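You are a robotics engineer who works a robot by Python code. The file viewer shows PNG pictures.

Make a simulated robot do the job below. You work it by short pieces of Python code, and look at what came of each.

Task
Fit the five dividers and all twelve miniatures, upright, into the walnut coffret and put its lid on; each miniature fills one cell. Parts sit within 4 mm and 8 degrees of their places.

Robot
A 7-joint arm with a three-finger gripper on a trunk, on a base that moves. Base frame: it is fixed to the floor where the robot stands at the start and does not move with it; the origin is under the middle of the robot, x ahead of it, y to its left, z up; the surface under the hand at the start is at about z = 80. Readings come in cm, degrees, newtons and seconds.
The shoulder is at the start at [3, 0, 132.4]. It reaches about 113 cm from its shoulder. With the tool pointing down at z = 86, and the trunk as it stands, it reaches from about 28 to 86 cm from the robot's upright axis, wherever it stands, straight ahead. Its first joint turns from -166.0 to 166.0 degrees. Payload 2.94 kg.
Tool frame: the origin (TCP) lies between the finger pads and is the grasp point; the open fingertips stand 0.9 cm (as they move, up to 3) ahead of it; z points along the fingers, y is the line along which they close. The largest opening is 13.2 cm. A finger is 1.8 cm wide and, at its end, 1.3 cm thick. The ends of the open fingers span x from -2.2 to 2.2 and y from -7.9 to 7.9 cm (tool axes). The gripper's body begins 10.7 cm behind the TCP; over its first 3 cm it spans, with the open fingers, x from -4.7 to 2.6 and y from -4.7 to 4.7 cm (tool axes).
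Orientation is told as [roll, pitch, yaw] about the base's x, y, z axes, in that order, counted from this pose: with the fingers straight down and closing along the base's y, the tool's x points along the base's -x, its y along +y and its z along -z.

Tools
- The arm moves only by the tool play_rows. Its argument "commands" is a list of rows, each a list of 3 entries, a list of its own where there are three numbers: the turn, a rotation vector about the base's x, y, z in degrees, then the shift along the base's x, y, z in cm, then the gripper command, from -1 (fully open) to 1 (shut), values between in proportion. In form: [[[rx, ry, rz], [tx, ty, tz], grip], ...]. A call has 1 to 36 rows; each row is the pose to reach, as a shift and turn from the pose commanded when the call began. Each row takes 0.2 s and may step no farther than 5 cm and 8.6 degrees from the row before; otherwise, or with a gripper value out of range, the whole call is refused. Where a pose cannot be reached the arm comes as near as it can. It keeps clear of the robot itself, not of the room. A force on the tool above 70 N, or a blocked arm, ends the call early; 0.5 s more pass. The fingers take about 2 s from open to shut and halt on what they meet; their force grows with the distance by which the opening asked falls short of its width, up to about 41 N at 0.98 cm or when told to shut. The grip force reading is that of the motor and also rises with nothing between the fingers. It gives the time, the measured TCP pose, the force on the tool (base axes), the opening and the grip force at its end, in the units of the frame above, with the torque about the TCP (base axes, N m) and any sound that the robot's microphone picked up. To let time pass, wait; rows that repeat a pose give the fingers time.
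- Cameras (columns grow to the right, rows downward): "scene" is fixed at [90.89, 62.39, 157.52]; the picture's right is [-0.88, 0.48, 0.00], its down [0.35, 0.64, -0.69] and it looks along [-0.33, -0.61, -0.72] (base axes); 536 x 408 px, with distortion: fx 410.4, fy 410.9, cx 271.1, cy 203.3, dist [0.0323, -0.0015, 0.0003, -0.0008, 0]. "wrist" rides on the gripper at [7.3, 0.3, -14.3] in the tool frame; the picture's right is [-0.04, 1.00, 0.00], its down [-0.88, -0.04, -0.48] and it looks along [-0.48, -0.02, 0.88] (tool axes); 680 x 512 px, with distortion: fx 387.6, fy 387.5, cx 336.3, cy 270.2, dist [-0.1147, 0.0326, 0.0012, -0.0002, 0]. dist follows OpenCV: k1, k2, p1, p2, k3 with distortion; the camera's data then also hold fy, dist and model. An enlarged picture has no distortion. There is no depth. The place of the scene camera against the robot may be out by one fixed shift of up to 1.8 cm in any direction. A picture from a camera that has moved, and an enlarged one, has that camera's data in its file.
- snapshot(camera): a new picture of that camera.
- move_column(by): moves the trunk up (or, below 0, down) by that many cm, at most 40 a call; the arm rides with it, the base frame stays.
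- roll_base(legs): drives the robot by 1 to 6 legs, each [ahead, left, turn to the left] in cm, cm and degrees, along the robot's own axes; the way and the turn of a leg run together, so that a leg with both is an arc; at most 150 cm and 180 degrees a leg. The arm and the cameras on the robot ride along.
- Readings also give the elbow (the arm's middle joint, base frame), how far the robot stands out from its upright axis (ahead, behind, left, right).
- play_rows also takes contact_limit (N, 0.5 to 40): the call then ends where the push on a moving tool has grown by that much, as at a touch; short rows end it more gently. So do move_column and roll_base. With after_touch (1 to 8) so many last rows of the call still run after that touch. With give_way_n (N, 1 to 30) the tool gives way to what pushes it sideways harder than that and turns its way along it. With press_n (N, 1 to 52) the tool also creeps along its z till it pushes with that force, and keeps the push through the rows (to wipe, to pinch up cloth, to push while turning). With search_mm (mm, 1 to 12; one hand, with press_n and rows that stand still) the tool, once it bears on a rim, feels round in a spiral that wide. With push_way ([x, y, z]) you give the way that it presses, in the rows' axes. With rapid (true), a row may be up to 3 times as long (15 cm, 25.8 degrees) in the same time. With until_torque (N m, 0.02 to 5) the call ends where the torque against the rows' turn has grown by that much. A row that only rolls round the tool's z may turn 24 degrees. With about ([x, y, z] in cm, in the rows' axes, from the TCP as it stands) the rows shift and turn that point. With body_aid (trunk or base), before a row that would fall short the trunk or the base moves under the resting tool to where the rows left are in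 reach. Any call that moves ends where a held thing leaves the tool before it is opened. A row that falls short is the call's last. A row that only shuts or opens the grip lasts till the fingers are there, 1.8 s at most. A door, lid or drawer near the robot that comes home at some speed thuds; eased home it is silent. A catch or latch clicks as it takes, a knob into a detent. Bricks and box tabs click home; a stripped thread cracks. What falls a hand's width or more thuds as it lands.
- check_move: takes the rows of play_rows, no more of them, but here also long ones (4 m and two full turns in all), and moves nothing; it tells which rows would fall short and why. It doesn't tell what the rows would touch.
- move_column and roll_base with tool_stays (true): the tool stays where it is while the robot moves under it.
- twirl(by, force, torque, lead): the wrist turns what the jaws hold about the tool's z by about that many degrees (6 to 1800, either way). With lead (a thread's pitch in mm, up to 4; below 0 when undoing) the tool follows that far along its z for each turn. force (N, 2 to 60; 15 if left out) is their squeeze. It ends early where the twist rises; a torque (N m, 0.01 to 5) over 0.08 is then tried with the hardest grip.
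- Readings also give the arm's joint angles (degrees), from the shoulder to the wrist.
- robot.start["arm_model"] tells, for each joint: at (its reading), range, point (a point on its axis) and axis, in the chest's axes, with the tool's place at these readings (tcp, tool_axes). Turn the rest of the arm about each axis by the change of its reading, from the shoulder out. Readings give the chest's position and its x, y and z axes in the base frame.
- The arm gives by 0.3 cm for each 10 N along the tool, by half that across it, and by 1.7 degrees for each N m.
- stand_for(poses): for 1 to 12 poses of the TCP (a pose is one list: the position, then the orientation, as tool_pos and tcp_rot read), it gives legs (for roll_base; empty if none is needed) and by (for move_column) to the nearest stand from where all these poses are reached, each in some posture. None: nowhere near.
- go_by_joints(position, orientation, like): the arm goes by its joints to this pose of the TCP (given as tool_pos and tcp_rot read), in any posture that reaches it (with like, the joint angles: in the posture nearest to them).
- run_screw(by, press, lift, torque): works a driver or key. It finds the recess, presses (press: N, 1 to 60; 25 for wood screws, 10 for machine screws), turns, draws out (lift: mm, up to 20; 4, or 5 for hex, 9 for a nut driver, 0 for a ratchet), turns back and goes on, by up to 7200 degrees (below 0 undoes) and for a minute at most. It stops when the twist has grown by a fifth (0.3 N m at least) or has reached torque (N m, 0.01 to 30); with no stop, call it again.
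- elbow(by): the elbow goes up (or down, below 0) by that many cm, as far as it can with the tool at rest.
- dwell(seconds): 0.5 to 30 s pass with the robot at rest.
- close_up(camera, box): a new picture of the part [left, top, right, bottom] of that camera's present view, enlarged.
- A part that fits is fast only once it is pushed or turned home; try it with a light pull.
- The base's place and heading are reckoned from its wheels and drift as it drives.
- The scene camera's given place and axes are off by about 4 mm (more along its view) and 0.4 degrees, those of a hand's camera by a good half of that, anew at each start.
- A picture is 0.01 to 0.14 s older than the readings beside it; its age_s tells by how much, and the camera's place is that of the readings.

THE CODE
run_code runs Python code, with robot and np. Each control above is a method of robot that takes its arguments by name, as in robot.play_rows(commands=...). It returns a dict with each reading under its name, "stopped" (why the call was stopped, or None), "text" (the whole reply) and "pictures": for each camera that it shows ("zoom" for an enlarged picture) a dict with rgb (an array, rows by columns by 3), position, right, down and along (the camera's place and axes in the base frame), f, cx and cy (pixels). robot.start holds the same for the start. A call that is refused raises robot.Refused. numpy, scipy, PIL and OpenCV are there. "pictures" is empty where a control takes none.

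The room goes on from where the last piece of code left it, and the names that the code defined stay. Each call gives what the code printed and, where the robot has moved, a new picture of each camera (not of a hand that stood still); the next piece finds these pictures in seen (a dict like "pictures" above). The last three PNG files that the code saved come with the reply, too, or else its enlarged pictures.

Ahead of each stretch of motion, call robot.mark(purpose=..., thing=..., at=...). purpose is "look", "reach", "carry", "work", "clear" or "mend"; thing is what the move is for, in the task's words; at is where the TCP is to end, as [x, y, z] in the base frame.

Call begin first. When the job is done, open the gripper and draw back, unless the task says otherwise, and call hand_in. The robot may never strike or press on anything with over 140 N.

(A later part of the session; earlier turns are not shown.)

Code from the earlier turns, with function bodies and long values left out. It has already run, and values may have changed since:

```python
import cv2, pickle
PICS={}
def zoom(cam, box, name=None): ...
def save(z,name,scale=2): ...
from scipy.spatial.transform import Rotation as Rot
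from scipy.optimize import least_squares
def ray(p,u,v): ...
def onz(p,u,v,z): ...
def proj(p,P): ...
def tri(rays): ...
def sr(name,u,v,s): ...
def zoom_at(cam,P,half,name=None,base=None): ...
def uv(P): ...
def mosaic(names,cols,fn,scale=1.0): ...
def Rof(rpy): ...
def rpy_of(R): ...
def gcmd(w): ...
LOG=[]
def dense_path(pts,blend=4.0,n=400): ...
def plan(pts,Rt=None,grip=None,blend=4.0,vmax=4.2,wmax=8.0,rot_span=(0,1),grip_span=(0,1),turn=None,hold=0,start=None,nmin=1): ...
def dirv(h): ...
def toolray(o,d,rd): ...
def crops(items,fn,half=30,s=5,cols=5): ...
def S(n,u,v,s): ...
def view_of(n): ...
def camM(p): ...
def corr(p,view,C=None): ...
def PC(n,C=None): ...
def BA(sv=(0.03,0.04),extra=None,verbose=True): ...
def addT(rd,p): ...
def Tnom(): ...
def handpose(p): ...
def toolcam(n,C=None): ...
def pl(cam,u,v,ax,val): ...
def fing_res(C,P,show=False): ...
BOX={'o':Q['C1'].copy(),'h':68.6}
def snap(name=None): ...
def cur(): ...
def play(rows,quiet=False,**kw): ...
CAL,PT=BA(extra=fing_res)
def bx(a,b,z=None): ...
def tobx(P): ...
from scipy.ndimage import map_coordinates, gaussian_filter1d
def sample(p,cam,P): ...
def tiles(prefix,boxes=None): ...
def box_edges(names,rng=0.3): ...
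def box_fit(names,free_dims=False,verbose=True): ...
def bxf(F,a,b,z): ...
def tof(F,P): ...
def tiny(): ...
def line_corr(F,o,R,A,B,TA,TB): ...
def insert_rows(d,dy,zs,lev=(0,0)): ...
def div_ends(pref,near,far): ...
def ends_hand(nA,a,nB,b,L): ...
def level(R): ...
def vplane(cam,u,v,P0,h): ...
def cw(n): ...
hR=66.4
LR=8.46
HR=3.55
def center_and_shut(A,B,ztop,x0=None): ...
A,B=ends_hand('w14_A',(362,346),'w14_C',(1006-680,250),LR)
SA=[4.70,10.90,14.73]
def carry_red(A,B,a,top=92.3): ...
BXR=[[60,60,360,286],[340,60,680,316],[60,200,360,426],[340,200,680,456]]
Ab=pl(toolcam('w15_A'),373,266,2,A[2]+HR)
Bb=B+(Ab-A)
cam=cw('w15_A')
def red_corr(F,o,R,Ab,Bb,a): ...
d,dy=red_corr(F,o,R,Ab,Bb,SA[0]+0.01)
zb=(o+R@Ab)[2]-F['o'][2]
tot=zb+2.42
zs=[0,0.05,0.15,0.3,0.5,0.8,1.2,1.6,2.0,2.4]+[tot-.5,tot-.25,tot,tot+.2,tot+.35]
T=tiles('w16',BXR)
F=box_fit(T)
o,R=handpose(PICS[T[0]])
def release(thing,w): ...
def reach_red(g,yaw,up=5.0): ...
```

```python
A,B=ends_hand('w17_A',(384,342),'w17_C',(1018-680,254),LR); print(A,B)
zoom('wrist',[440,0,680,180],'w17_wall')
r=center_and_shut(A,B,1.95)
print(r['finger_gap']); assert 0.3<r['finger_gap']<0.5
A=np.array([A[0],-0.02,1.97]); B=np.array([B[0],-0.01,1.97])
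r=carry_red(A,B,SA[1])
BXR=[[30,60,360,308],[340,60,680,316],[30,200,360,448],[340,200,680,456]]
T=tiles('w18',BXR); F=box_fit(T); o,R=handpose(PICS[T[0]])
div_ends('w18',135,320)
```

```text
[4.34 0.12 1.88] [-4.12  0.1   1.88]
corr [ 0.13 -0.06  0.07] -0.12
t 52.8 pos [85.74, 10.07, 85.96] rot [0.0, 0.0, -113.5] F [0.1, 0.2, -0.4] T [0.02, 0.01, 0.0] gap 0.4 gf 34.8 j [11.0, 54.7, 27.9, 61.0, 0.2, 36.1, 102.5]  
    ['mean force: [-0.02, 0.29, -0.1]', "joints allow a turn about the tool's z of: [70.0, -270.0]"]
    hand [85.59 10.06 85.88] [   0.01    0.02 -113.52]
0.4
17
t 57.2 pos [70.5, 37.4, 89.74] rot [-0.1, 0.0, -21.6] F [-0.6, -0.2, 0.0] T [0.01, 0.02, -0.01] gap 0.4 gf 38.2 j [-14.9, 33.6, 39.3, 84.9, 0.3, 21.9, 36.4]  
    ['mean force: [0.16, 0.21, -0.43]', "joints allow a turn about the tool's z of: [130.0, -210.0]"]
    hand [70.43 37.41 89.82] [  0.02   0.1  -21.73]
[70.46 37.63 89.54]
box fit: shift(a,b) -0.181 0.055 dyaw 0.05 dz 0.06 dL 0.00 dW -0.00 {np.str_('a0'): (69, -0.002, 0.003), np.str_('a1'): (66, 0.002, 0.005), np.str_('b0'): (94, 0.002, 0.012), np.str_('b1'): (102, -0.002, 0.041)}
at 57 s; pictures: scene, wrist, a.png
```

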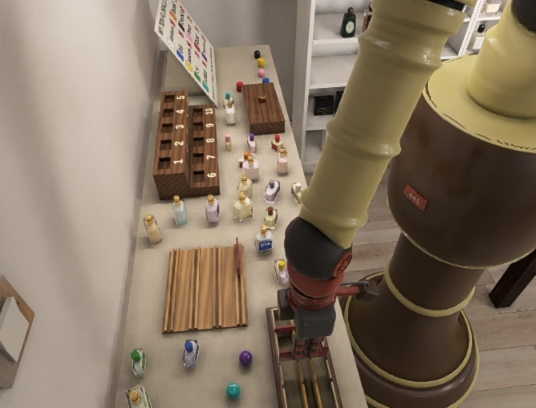

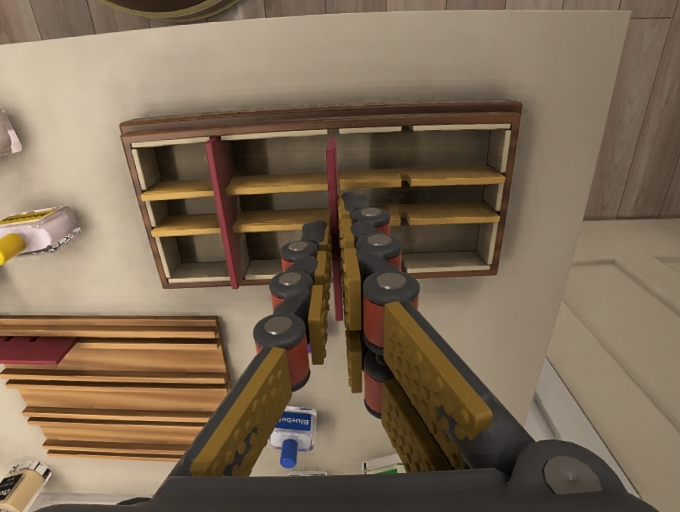

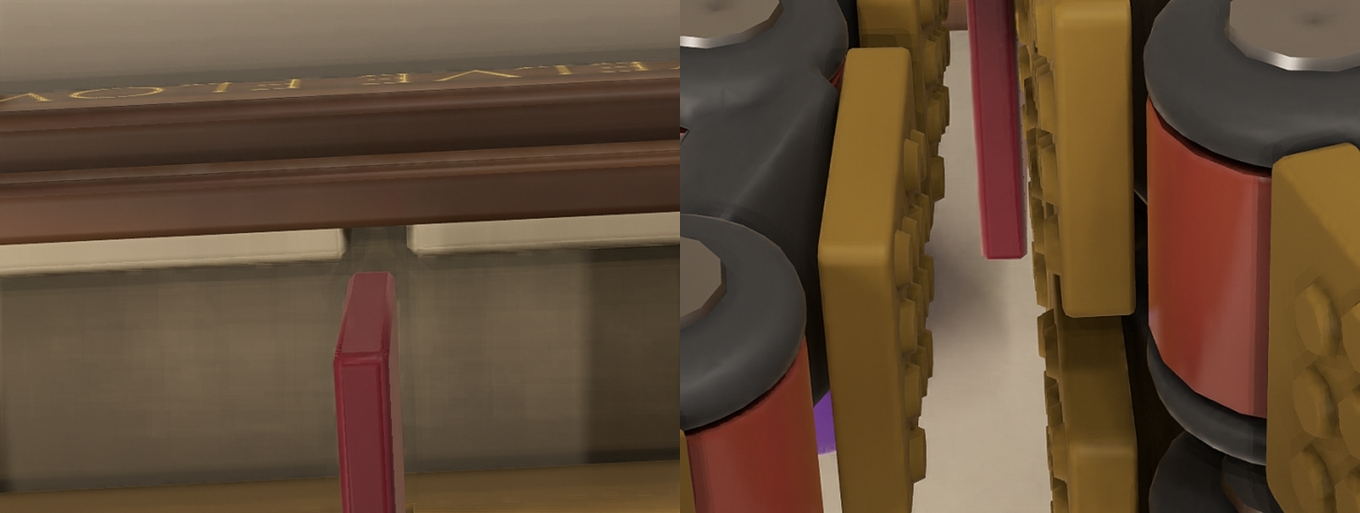

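```python
def red_insert(pref,a_top,b_top,a_bot,slot,a,nxt):
    global F,o,R,A,B
    A,B=ends_hand(pref+'_A',a_top,pref+'_C',b_top,LR)
    Ab=pl(toolcam(pref+'_A'),*a_bot,2,A[2]+HR); Bb=B+(Ab-A); print(A,B,Ab)
    sl=[tof(F,onz(cw(pref+'_A'),u,v,F['o'][2]-.1)) for u,v in slot]; print('slot',sl)
    d,dy=red_corr(F,o,R,Ab,Bb,a)
    zb=(o+R@Ab)[2]-F['o'][2]; print('bottom above rim',zb); tot=zb+2.35
    zs=[0,0.08,0.2,0.4,0.65,0.95,1.3,1.7,2.1,2.5]+[tot-.45,tot-.2,tot,tot+.2,tot+.4]
    r=play(insert_rows(d,dy,zs),contact_limit=4)
    T=tiles(nxt,BXR); F=box_fit(T); o,R=handpose(PICS[T[0]])
    red_corr(F,o,R,A,B,a); h=(o+R@A)[2]-F['o'][2]; print('top above rim',h)
    div_ends(nxt,135,320); return h
h=red_insert('w18',(361,354),(1004-680,259),(372,272),[(343,240),(410,237)],SA[1],'w19')
```

```text
[ 4.25 -0.05  1.93] [-4.21 -0.02  1.93] [4.22 0.   5.48]
slot [array([10.64,  0.13, 83.13]), array([11.24,  0.13, 83.13])]
ends [10.91  0.22 84.34] [10.9   8.68 84.33] -> shift a,b -0.004 -0.100 yaw 0.04
bottom above rim 1.1149209758115575
t 59.4 pos [70.41, 37.64, 88.45] rot [-0.1, 0.0, -21.6] F [-0.9, 0.4, -1.0] T [-0.03, -0.02, -0.03] gap 0.4 gf 39.3 j [-15.1, 35.0, 39.7, 84.0, 0.2, 21.1, 36.6] STOP stopped in row 9: the force on the tool changed by as much as was asked; the commanded pose now lies on the row's line, as far along as the tool got
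    ["joints allow a turn about the tool's z of: [130.0, -210.0]", "stopped in row 9: the force on the tool changed by as much as was asked; the commanded pose now lies on the row's line, as far along as the tool got"]
    hand [70.37 37.69 88.34] [  0.12   0.04 -21.71]
box fit: shift(a,b) 0.014 0.005 dyaw 0.01 dz -0.10 dL 0.00 dW -0.00 {np.str_('a0'): (70, -0.0, 0.003), np.str_('a1'): (69, 0.0, 0.004), np.str_('b0'): (92, -0.0, 0.013), np.str_('b1'): (98, -0.001, 0.008)}
ends [10.9   0.09 86.41] [10.9   8.55 86.4 ] -> shift a,b 0.001 0.030 yaw -0.03
top above rim 3.332839460205335
at 59 s; pictures: scene, wrist, a.png
```

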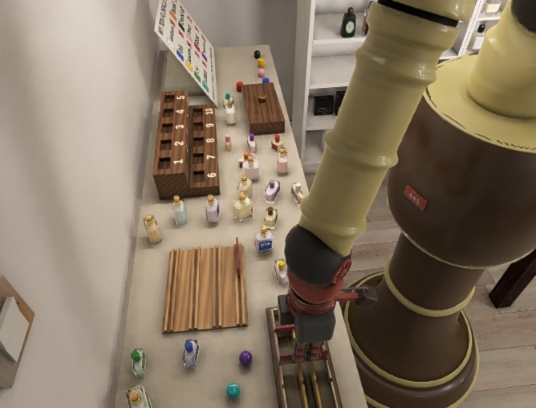

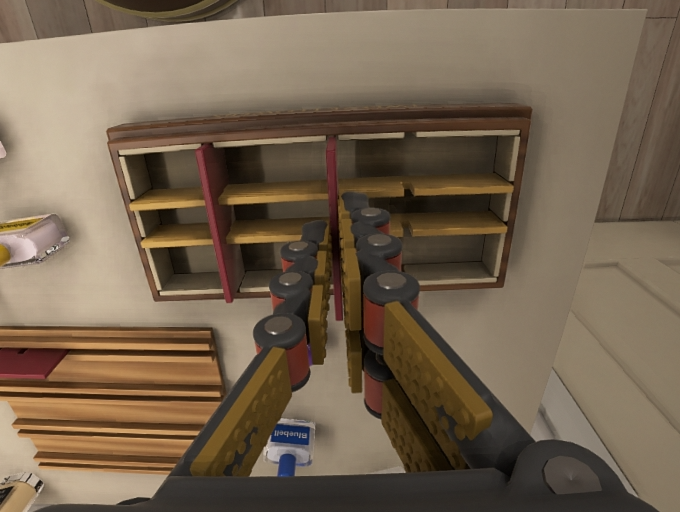

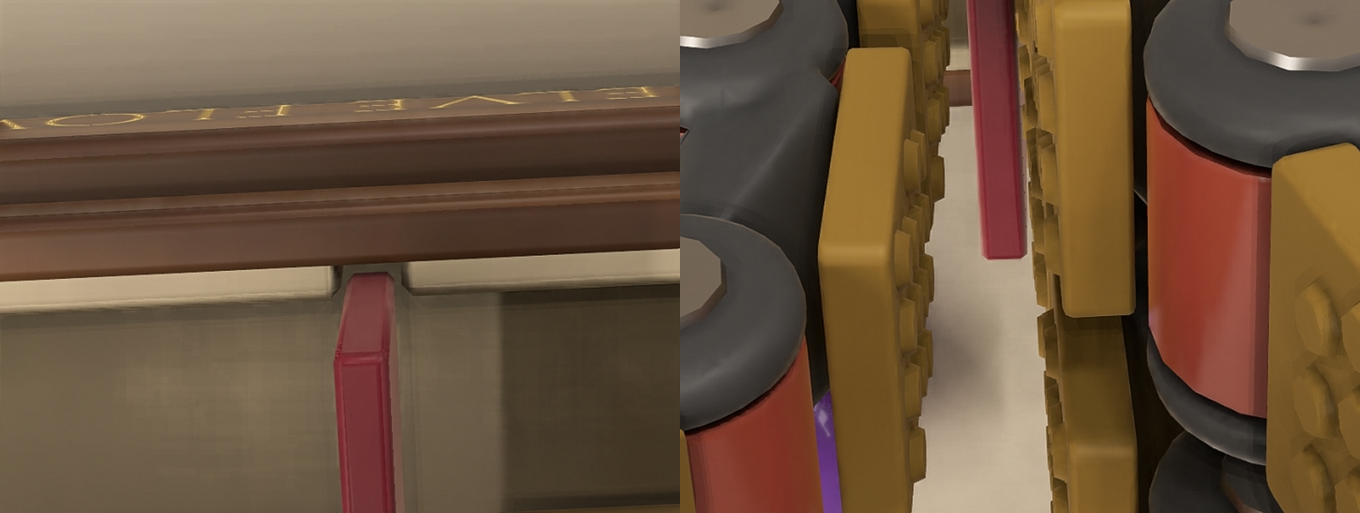

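```python
save(zoom('scene',[262,318,342,379],'s19'),'a.png',2)
zoom('wrist',[285,160,399,246],'w19_M');zoom('wrist',[285,230,399,316],'w19_N');zoom('wrist',[180,140,294,226],'w19_L');zoom('wrist',[360,150,474,236],'w19_R')
mosaic(['w19_M','w19_N','w19_L','w19_R'],2,'b.png')
print(LOG[-1]['text'])
```

```text
time_s: 59.4
tool_pos: [70.41, 37.64, 88.45]
tcp_rot: [-0.1, 0.0, -21.6]
ft_force: [-0.9, 0.4, -1.0]
torque: [-0.03, -0.02, -0.03]
finger_gap: 0.4
grasp_force: 39.3
joint angles: [-15.1, 35.0, 39.7, 84.0, 0.2, 21.1, 36.6]
elbow: [51.63, 32.51, 152.44]
joints allow a turn about the tool's z of: [130.0, -210.0]
trunk travel left (down, up): [-38.8, 15.2]
robot x, y, heading: [14.32, 23.23, 0.2]
stands out: [62.0, 28.7, 27.8, 27.0]
chest position: [15.12, 23.4, 132.31]
chest axes: [[1.0, 0.0016, -0.0052], [-0.0017, 1.0, -0.0021], [0.0052, 0.0021, 1.0]]
stopped in row 9: the force on the tool changed by as much as was asked; the commanded pose now lies on the row's line, as far along as the tool got
at 59 s; pictures: a.png, b.png
```

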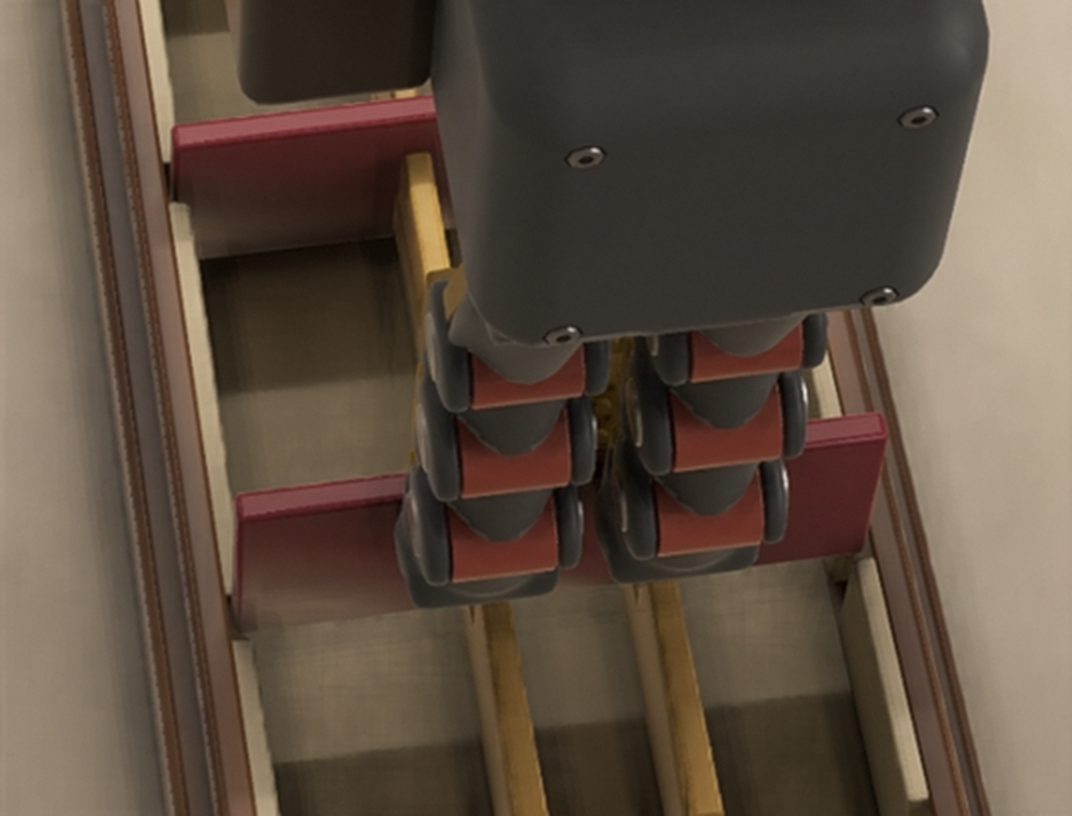

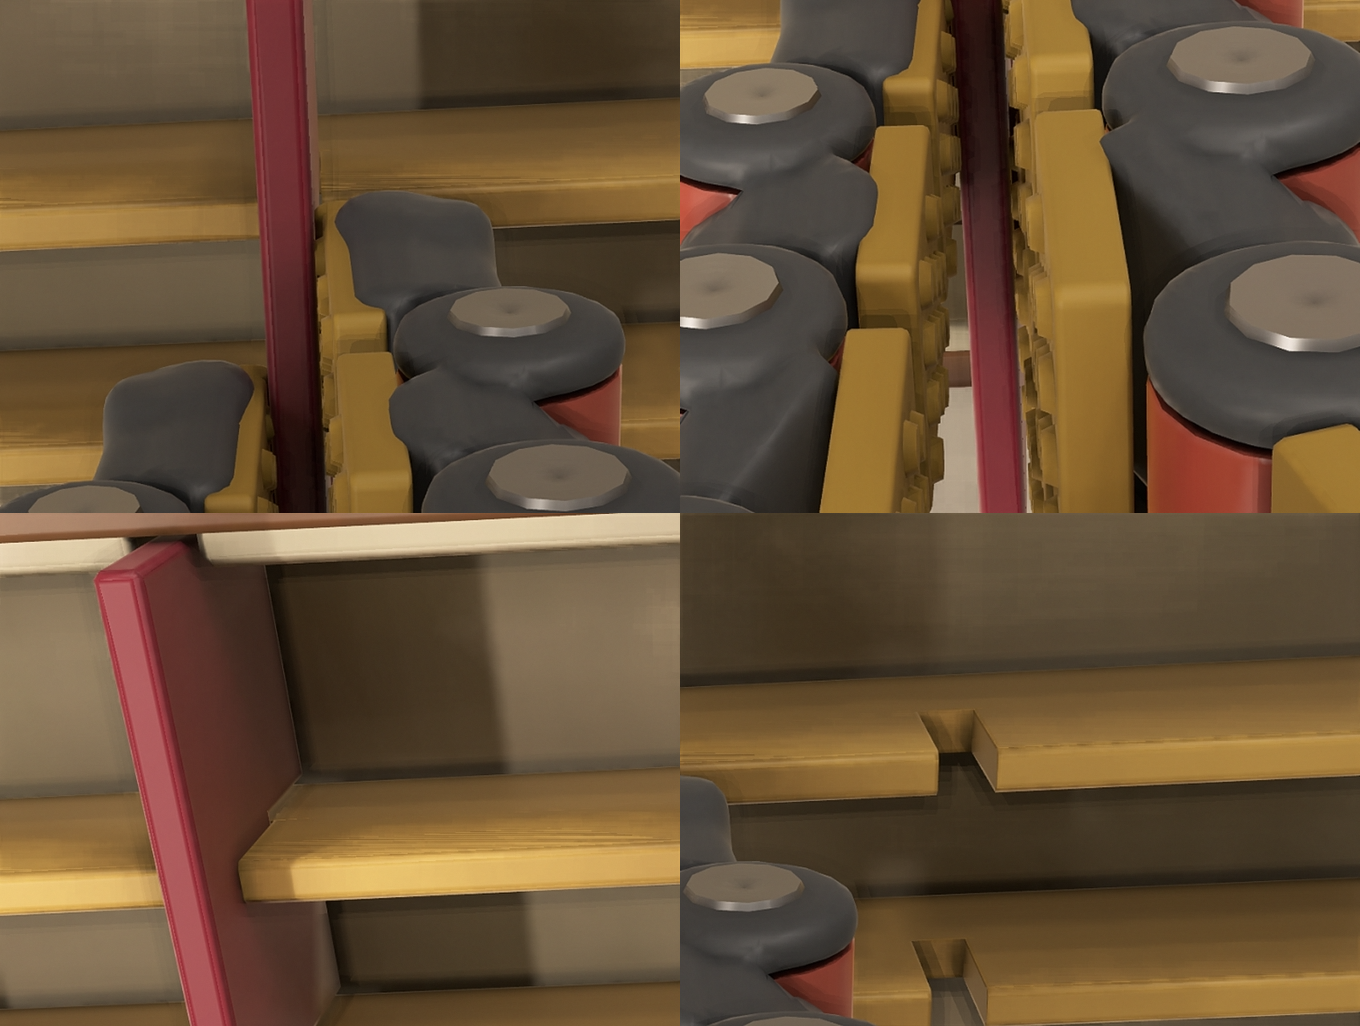

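```python
tot=3.333-1.2
zs=[0.1,0.3,0.6,0.9,1.2,1.5,tot-.35,tot-.1,tot+.1,tot+.3,tot+.45]
r=play(insert_rows([0,0],0,zs),contact_limit=4)
T=tiles('w20',BXR); F=box_fit(T); o,R=handpose(PICS[T[0]])
red_corr(F,o,R,A,B,SA[1]); h=(o+R@A)[2]-F['o'][2]; print('top above rim',h)
div_ends('w20',135,320)
```

```text
t 62.0 pos [70.42, 37.48, 86.46] rot [0.0, 0.0, -21.6] F [0.1, 2.0, 0.3] T [0.05, -0.04, 0.03] gap 0.4 gf 39.1 j [-14.8, 37.3, 40.1, 82.5, 0.5, 19.8, 36.1] STOP stopped in row 10: the force on the tool changed by as much as was asked; the commanded pose now lies on the row's line, as far along as the tool got
    ["joints allow a turn about the tool's z of: [130.0, -210.0]", "stopped in row 10: the force on the tool changed by as much as was asked; the commanded pose now lies on the row's line, as far along as the tool got"]
    hand [70.4  37.4  86.37] [  0.08   0.14 -21.68]
box fit: shift(a,b) -0.228 0.084 dyaw 0.10 dz -0.03 dL 0.00 dW -0.00 {np.str_('a0'): (73, -0.001, 0.003), np.str_('a1'): (70, 0.001, 0.004), np.str_('b0'): (92, 0.002, 0.002), np.str_('b1'): (77, -0.002, 0.005)}
ends [10.88  0.15 84.45] [10.87  8.61 84.43] -> shift a,b 0.024 -0.029 yaw 0.03
top above rim 1.3092368413149984
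at 62 s; pictures: scene, wrist, a.png
```

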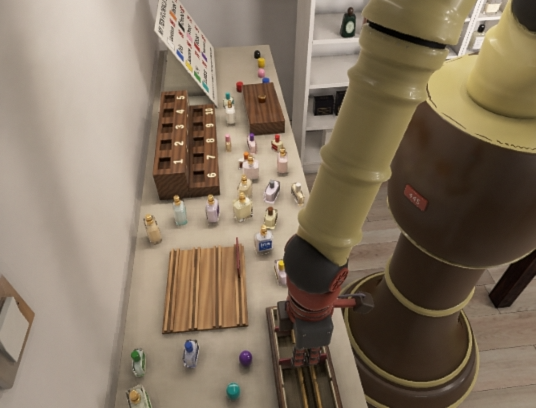

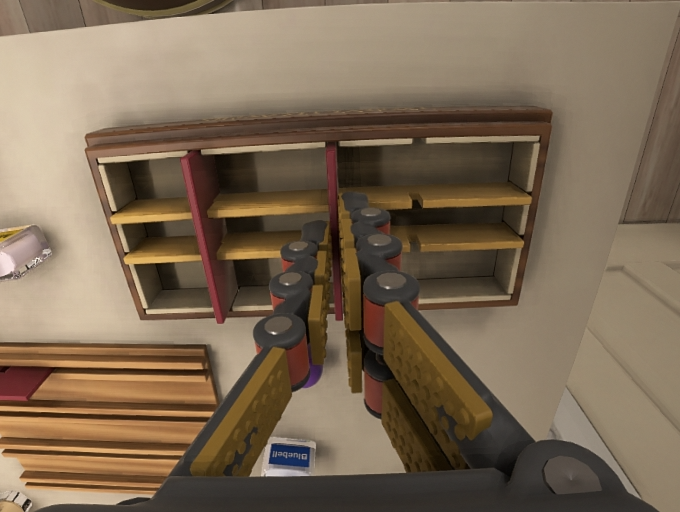

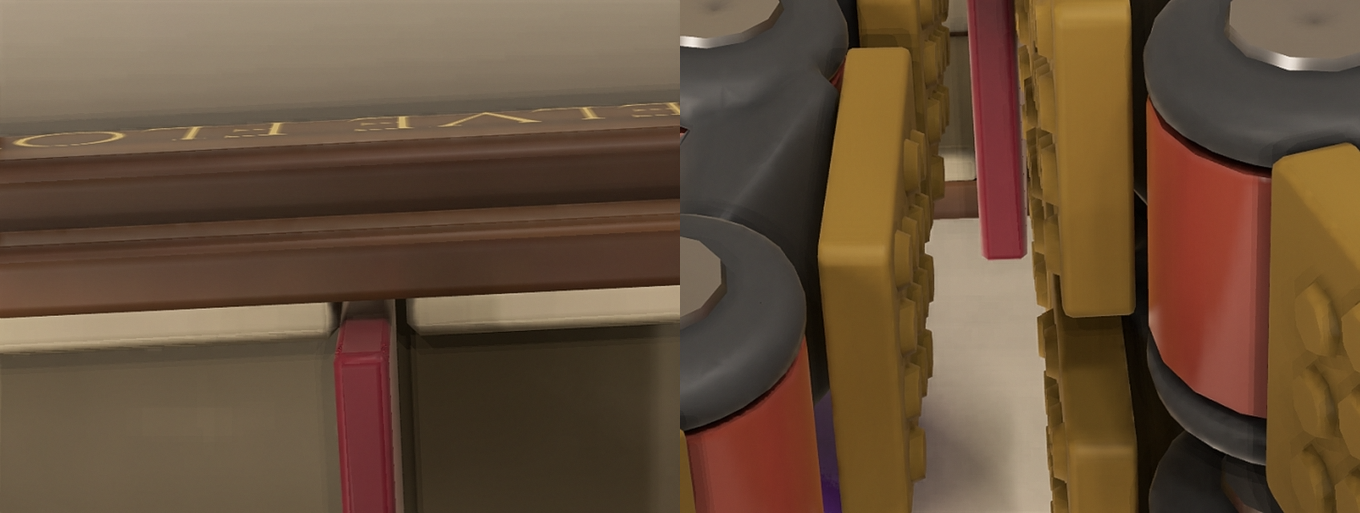

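```python
for u,v,z in [(1158-680,30,80),(1156-680,158,80),(1280-680,180,86)]: print('iris',uv(onz(cw('w9_R1'),u,v,z)))
g=np.array([70.53,10.6,86.0])+0.3*dirv(hR); print(uv(g))
release('short divider',1.2)
reach_red(g,hR,up=5.5)
snap('w21'); div_ends('w21',135,320)
```

```text
iris [57.85 31.35 80.  ]
iris [57.5  33.84 80.  ]
iris [58.2  33.65 86.  ]
[61.87 35.8  86.  ]
    ['mean force: [0.29, 0.52, 0.81]', "joints allow a turn about the tool's z of: [130.0, -210.0]"]
released gap 1.18 [-0.2, 0.1, 0.4]
16
t 67.1 pos [70.68, 11.04, 86.01] rot [0.2, 0.0, 66.7] F [-0.6, -0.4, 0.2] T [-0.01, -0.02, -0.01] gap 2.0 gf 0.0 j [13.0, 37.7, 40.6, 82.3, 0.3, 19.4, -79.9]  
    ['mean force: [0.26, 0.04, -0.07]', "joints allow a turn about the tool's z of: [250.0, -90.0]"]
    hand [70.63 10.97 85.92] [ 0.24 -0.08 66.65]
[70.65 10.87 86.  ]
at 67 s; pictures: scene, wrist, a.png
```

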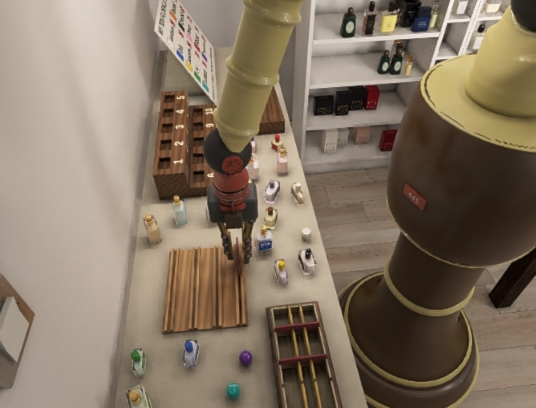

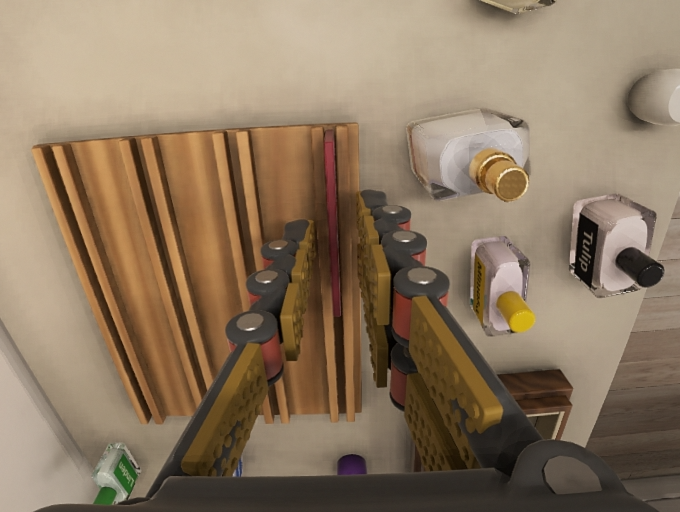

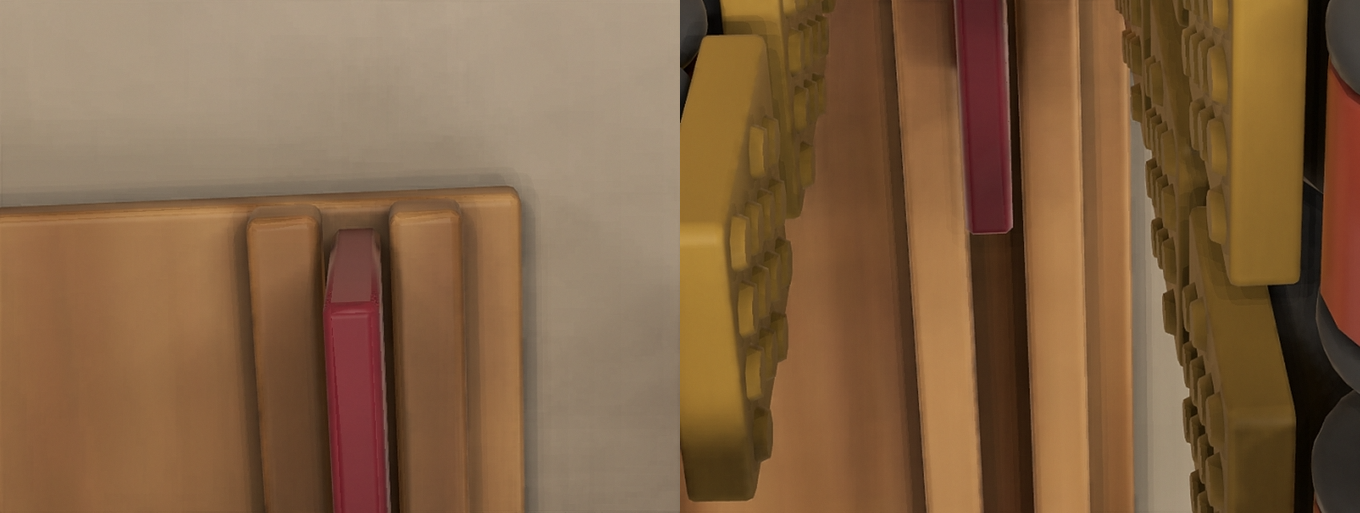

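```python
A,B=ends_hand('w21_A',(352,304),'w21_C',(992-680,233),LR); print(A,B)
zoom('wrist',[450,225,570,345],'w21_yellow');zoom('wrist',[555,185,680,305],'w21_black')
r=center_and_shut(A,B,1.95)
assert 0.3<r['finger_gap']<0.5
A=np.array([A[0],0.0,1.97]); B=np.array([B[0],0.02,1.97])
r=carry_red(A,B,SA[2],top=93)
BXR=[[0,60,360,331],[340,60,680,316],[0,200,360,471],[340,200,680,456]]
T=tiles('w22',BXR); F=box_fit(T); o,R=handpose(PICS[T[0]])
div_ends('w22',135,320)
```

```text
[ 4.62 -0.09  1.8 ] [-3.84 -0.11  1.8 ]
corr [ 0.06 -0.03  0.15] -0.12
t 68.4 pos [70.75, 11.01, 86.16] rot [-0.2, 0.1, 66.4] F [0.7, -0.9, 0.4] T [0.01, -0.01, -0.01] gap 0.42 gf 35.0 j [12.9, 37.3, 40.6, 82.5, -0.1, 19.1, -79.0]  
    ['mean force: [-0.04, -0.38, 0.37]', "joints allow a turn about the tool's z of: [250.0, -90.0]"]
    hand [70.49 11.09 86.06] [-0.03  0.07 66.3 ]
16
t 72.5 pos [72.36, 41.1, 89.75] rot [0.0, 0.1, -21.3] F [-0.3, 1.2, -0.3] T [0.01, 0.03, 0.0] gap 0.42 gf 38.9 j [-18.0, 36.0, 38.2, 80.6, -0.1, 24.9, 39.5]  
    ['mean force: [0.1, -0.1, -0.1]', "joints allow a turn about the tool's z of: [130.0, -210.0]"]
    hand [72.24 41.11 89.8 ] [ -0.04  -0.05 -21.52]
[72.12 41.06 89.54]
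box fit: shift(a,b) -0.238 0.052 dyaw -0.09 dz 0.04 dL 0.00 dW -0.00 {np.str_('a0'): (71, -0.002, 0.004), np.str_('a1'): (62, 0.002, 0.004), np.str_('b0'): (94, 0.003, 0.019), np.str_('b1'): (101, -0.003, 0.042)}
at 72 s; pictures: scene, wrist, a.png
```

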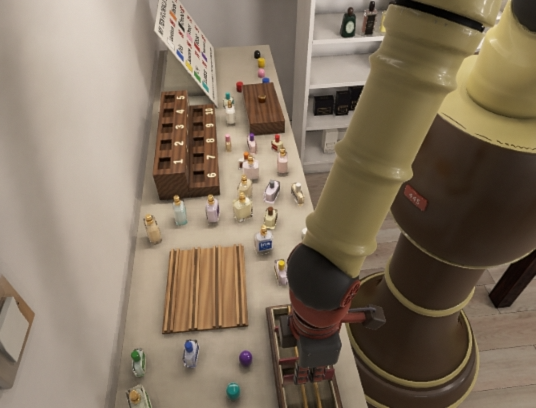

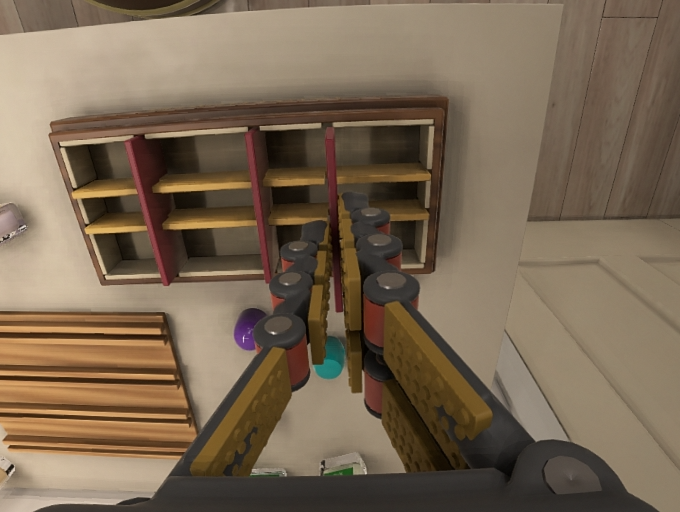

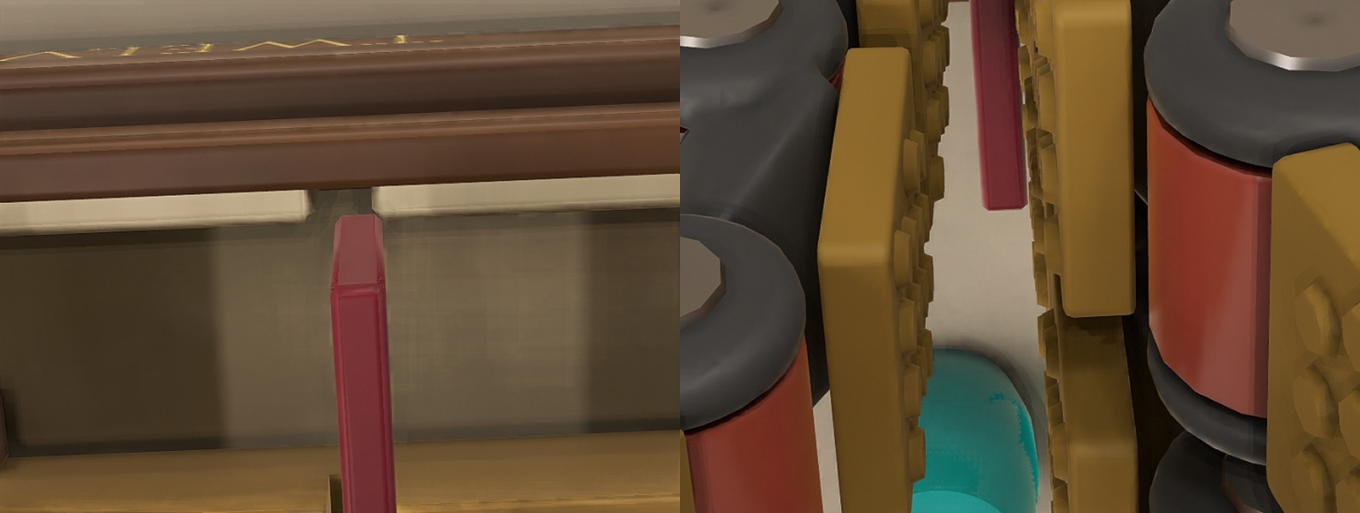

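```python
sl=[tof(F,onz(cw('w22_A'),u,v,F['o'][2]-.1)) for u,v in [(309,203),(374,200)]]; ac=np.mean([s[0] for s in sl]); print(ac)
h=red_insert('w22',(358,285),(1005-680,209),(357,215),[(309,203),(374,200)],ac-0.02,'w23')
```

```text
14.772790441056625
[ 4.71 -0.04  2.02] [-3.75  0.01  2.02] [ 4.68 -0.1   5.57]
slot [array([14.48,  0.14, 83.11]), array([15.06,  0.14, 83.11])]
ends [14.93  0.1  84.22] [15.    8.56 84.23] -> shift a,b -0.217 0.018 yaw -0.50
bottom above rim 1.0124365183481672
t 74.7 pos [72.37, 40.78, 88.57] rot [-0.1, 0.0, -21.9] F [0.9, -0.2, -0.7] T [-0.02, 0.01, -0.01] gap 0.42 gf 38.8 j [-17.8, 37.3, 38.5, 79.9, -0.2, 24.1, 39.9] STOP stopped in row 9: the force on the tool changed by as much as was asked; the commanded pose now lies on the row's line, as far along as the tool got
    ["joints allow a turn about the tool's z of: [130.0, -210.0]", "stopped in row 9: the force on the tool changed by as much as was asked; the commanded pose now lies on the row's line, as far along as the tool got"]
    hand [72.15 40.83 88.44] [ -0.1   -0.01 -21.89]
box fit: shift(a,b) -0.243 0.092 dyaw -0.16 dz -0.07 dL 0.00 dW -0.00 {np.str_('a0'): (71, -0.002, 0.004), np.str_('a1'): (67, 0.002, 0.004), np.str_('b0'): (91, 0.004, 0.003), np.str_('b1'): (99, -0.003, 0.042)}
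ends [14.72  0.04 86.42] [14.75  8.5  86.42] -> shift a,b 0.018 0.077 yaw -0.20
top above rim 3.321577768082662
at 75 s; pictures: scene, wrist, a.png
```

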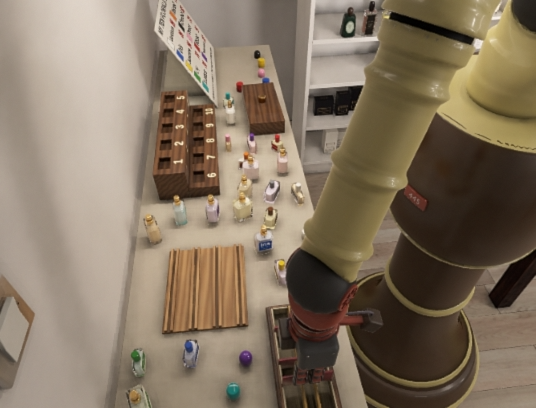

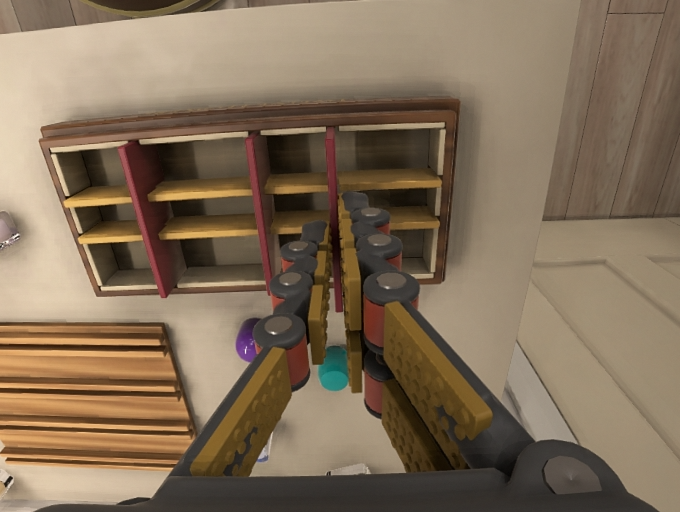

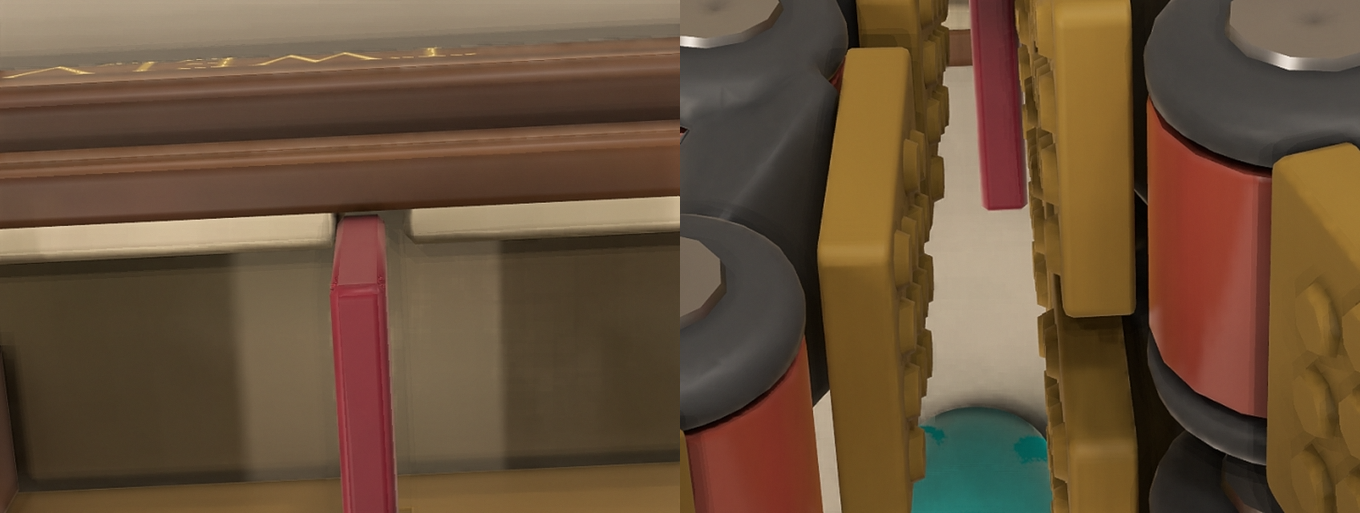

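```python
Ab=pl(toolcam('w23_A'),360,216,2,A[2]+HR); Bb=B+(Ab-A)
d,dy=red_corr(F,o,R,Ab,Bb,ac-0.01)
tot=3.32-1.2
zs=[0.0,0.1,0.3,0.6,0.9,1.2,1.5,tot-.35,tot-.1,tot+.1,tot+.3,tot+.45]
r=play(insert_rows(d,dy*0.5,zs),contact_limit=4)
T=tiles('w24',BXR); F=box_fit(T); o,R=handpose(PICS[T[0]])
red_corr(F,o,R,A,B,ac); h=(o+R@A)[2]-F['o'][2]; print('top above rim',h)
div_ends('w24',135,320)
```

```text
ends [14.68  0.08 82.87] [14.71  8.54 82.87] -> shift a,b 0.067 0.039 yaw -0.20
t 77.4 pos [72.26, 40.75, 86.53] rot [-0.1, 0.1, -22.0] F [0.1, 2.7, 0.1] T [0.09, -0.02, -0.08] gap 0.42 gf 39.1 j [-17.6, 39.5, 38.9, 78.4, 0.2, 22.9, 39.4] STOP stopped in row 11: the force on the tool changed by as much as was asked; the commanded pose now lies on the row's line, as far along as the tool got
    ["joints allow a turn about the tool's z of: [130.0, -210.0]", "stopped in row 11: the force on the tool changed by as much as was asked; the commanded pose now lies on the row's line, as far along as the tool got"]
    hand [72.27 40.77 86.59] [ -0.02  -0.03 -22.01]
box fit: shift(a,b) -0.240 0.133 dyaw -0.13 dz 0.08 dL -0.00 dW 0.00 {np.str_('a0'): (7, 0.05, 0.022), np.str_('a1'): (66, -0.002, 0.003), np.str_('b0'): (91, -0.004, 0.002), np.str_('b1'): (94, 0.004, 0.005)}
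ends [14.72  0.13 84.57] [14.73  8.59 84.57] -> shift a,b 0.047 -0.013 yaw -0.04
top above rim 1.3165668007354725
at 77 s; pictures: scene, wrist, a.png
```

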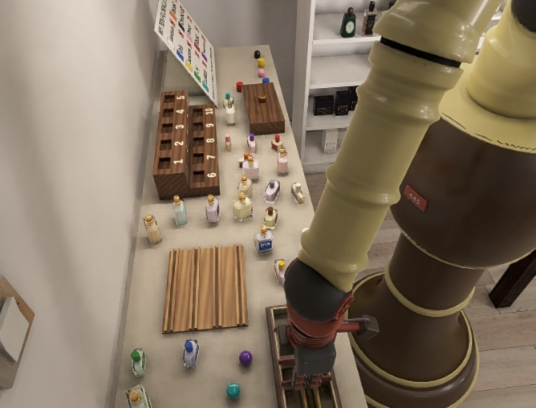

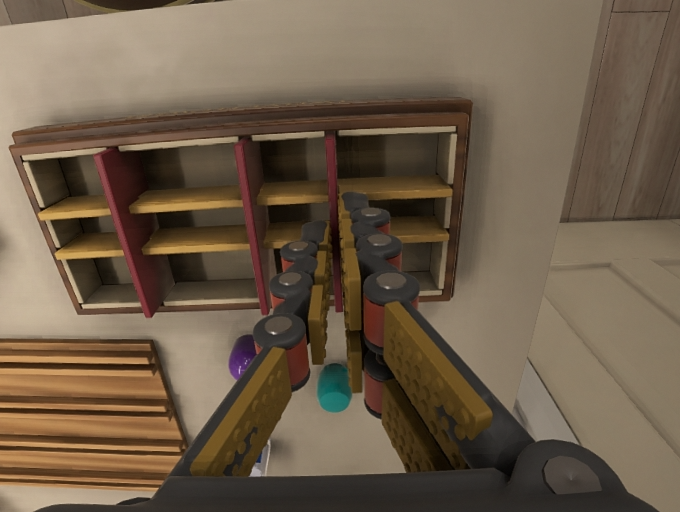

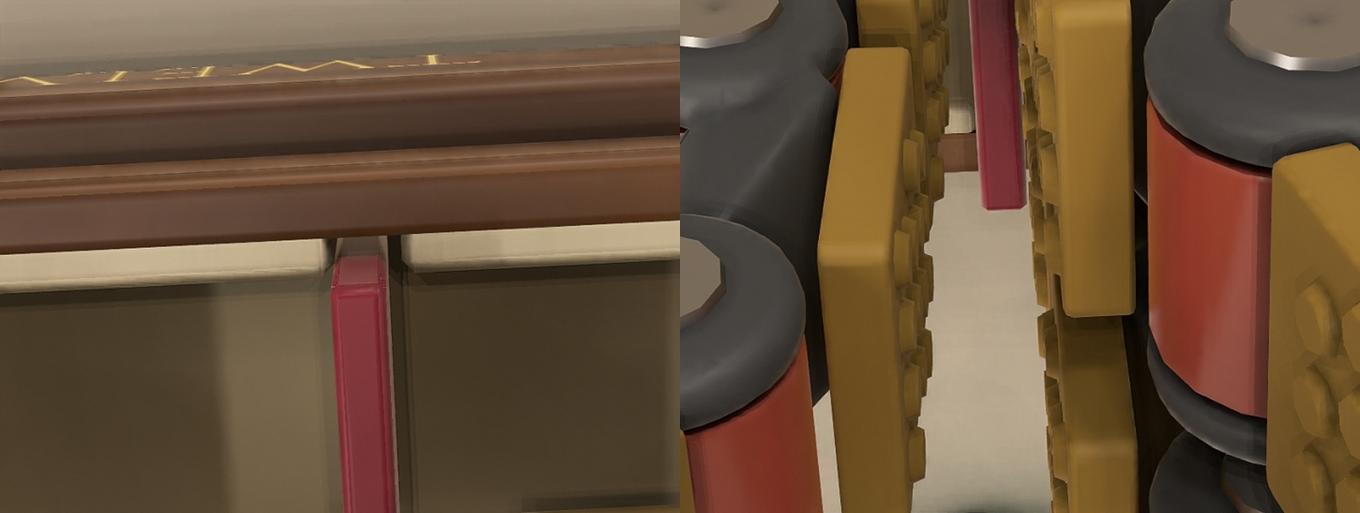

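```python
from scipy.spatial import ConvexHull
from scipy.ndimage import gaussian_filter
def body_pts(L,W,H,rc=0.25,re=0.12):
    P=[]
    for sx,sy,a0 in ((1,1,0),(-1,1,90),(-1,-1,180),(1,-1,270)):
        for a in np.radians(a0+np.array([0,22.5,45,67.5,90])):
            for z,dr in ((0,re),(re*.3,re*.3),(re,0),(H-re,0),(H-re*.3,re*.3),(H,re)):
                P.append([sx*(L/2-rc)+(rc-dr)*np.cos(a),sy*(W/2-rc)+(rc-dr)*np.sin(a),z])
    return np.array(P)
def cap_pts(z0,z1,r=0.62,re=0.1):
    a=np.linspace(0,2*np.pi,32,endpoint=False)
    return np.vstack([np.c_[rr*np.cos(a),rr*np.sin(a),np.full(32,z)] for z,rr in ((z0,r),(z1-re,r),(z1-re*.3,r-re*.3),(z1,r-re))])
def place(P,x,y,z,h): return P@Rot.from_euler('z',h,degrees=True).as_matrix().T+[x,y,z]
def hull(q): return q[ConvexHull(q).vertices]
def hull_samples(q,step=7):
    Hh=hull(q); pts=[];ns=[]; carry=0
    for a,b in zip(Hh,np.roll(Hh,-1,0)):
        l=np.linalg.norm(b-a); t=(b-a)/l; n=np.array([t[1],-t[0]])
        s=carry
        while s<l: pts.append(a+t*s); ns.append(n); s+=step
        carry=s-l
    return np.array(pts),np.array(ns)
_G={}
def gimg(n):
    if n not in _G: _G[n]=gaussian_filter(PICS[n]['rgb'].astype(np.float32),(0.8,0.8,0))
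    return _G[n]
def outer_edges(n,pts,ns,rng,thr=3.2):
    im=gimg(n); H,W=im.shape[:2]; t=np.arange(rng+2,-rng-2.01,-0.5); out=[]
    for p,nn in zip(pts,ns):
        tt=np.array([-nn[1],nn[0]]); prof=0; ok=True
        for k in (-1.5,0,1.5):
            q=p+t[:,None]*nn+k*tt
            if q[:,0].min()<1 or q[:,0].max()>W-2 or q[:,1].min()<1 or q[:,1].max()>H-2: ok=False;break
            prof=prof+np.stack([map_coordinates(im[...,c],[q[:,1],q[:,0]],order=1) for c in range(3)],-1)/3
        if not ok: continue
        g=np.sqrt(((prof[2:]-prof[:-2])**2).mean(1))
        if g[:3].max()>thr: continue
        idx=np.where(g>thr)[0]
        if len(idx)==0: continue
        j=idx[0]
        while j+1<len(g) and g[j+1]>g[j]: j+=1
        out.append(np.r_[p+t[j+1]*nn,nn])
    return np.array(out).reshape(-1,4)
ZC=79.95; HB=3.15; HT=5.05
def camfor(n): return PC(n)
def fit_mini(names,x0,free=('x','y','h','L','W'),rngs=(0.35,0.2,0.12,0.08),mask=None,cams=None):
    keys=['x','y','z','h','L','W','H']; par=dict(x0); cams=cams or {n:camfor(n) for n in names}
    off={n:np.zeros(2) for n in names}
    def sil(n,p,of): return proj(cams[n],place(body_pts(p['L'],p['W'],p['H']),p['x']+of[0],p['y']+of[1],p['z'],p['h']))
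    for rng in rngs:
        E={};sc={}
        for n in names:
            sc[n]=cams[n]['f']/((np.array([par['x'],par['y'],par['z']+1.5])-cams[n]['position'])@cams[n]['along'])
            pts,ns=hull_samples(sil(n,par,off[n]),max(4,sc[n]*0.1))
            cp=hull(proj(cams[n],place(cap_pts(par['H'],HT,0.72),par['x']+off[n][0],par['y']+off[n][1],par['z'],0))).astype(np.float32)
            keep=np.array([cv2.pointPolygonTest(cp,(float(a),float(b)),True)<-rng*sc[n]*0.5 for a,b in pts])
            if mask and n in mask: keep&=mask[n](pts)
            E[n]=outer_edges(n,pts[keep],ns[keep],rng*sc[n])
        def res(x,raw=False):
            p=dict(par); p.update(dict(zip(free,x[:len(free)]))); r=[]
            for i,n in enumerate(names):
                of=x[len(free)+2*i:len(free)+2*i+2]
                q=sil(n,p,of); e=E[n]
                r+=list(((e[:,:2]*e[:,2:]).sum(1)-(e[:,2:]@q.T).max(1))/sc[n]/0.025)
                if not raw: r+=list(of/(0.02 if len(names)>1 else 1e-4))
            return np.array(r)
        s=least_squares(res,np.r_[[par[k] for k in free],np.concatenate([off[n] for n in names])],loss='cauchy',x_scale='jac')
        par.update(dict(zip(free,s.x[:len(free)])))
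        for i,n in enumerate(names): off[n]=s.x[len(free)+2*i:len(free)+2*i+2]
    r=res(s.x,True); par['n']=len(r); par['inl']=float(np.mean(np.abs(r)<1.5))
    vis=[]
    for n in names:
        im=PICS[n]['rgb'].copy(); q=sil(n,par,off[n])
        cv2.polylines(im,[np.round(hull(q)*8).astype(np.int32)],True,(0,255,0),1,cv2.LINE_AA,3)
        cv2.polylines(im,[np.round(hull(proj(cams[n],place(cap_pts(par['H'],HT),par['x']+off[n][0],par['y']+off[n][1],par['z'],0)))*8).astype(np.int32)],True,(0,255,255),1,cv2.LINE_AA,3)
        for e in E[n]: cv2.circle(im,(int(round(e[0])),int(round(e[1]))),1,(255,0,0),-1)
        vis.append(im)
    return par,vis
CAL['v']={}
ym=dict(x=PT['yellow'][0],y=PT['yellow'][1],z=ZC,h=73,L=4.6,W=2.05,H=HB)
par,vis=fit_mini(['w1_yellow','w2_yellow','w9_yellow','w21_yellow'],ym,free=('x','y','z','h','L','W','H'))
print({k:round(float(v),2) for k,v in par.items()}); mosaic(vis,2,'a.png')
```

```text
{'x': 63.84, 'y': 18.35, 'z': 79.79, 'h': 73.61, 'L': 4.74, 'W': 2.18, 'H': 3.13, 'n': 601.0, 'inl': 0.8}
at 77 s; pictures: a.png
```

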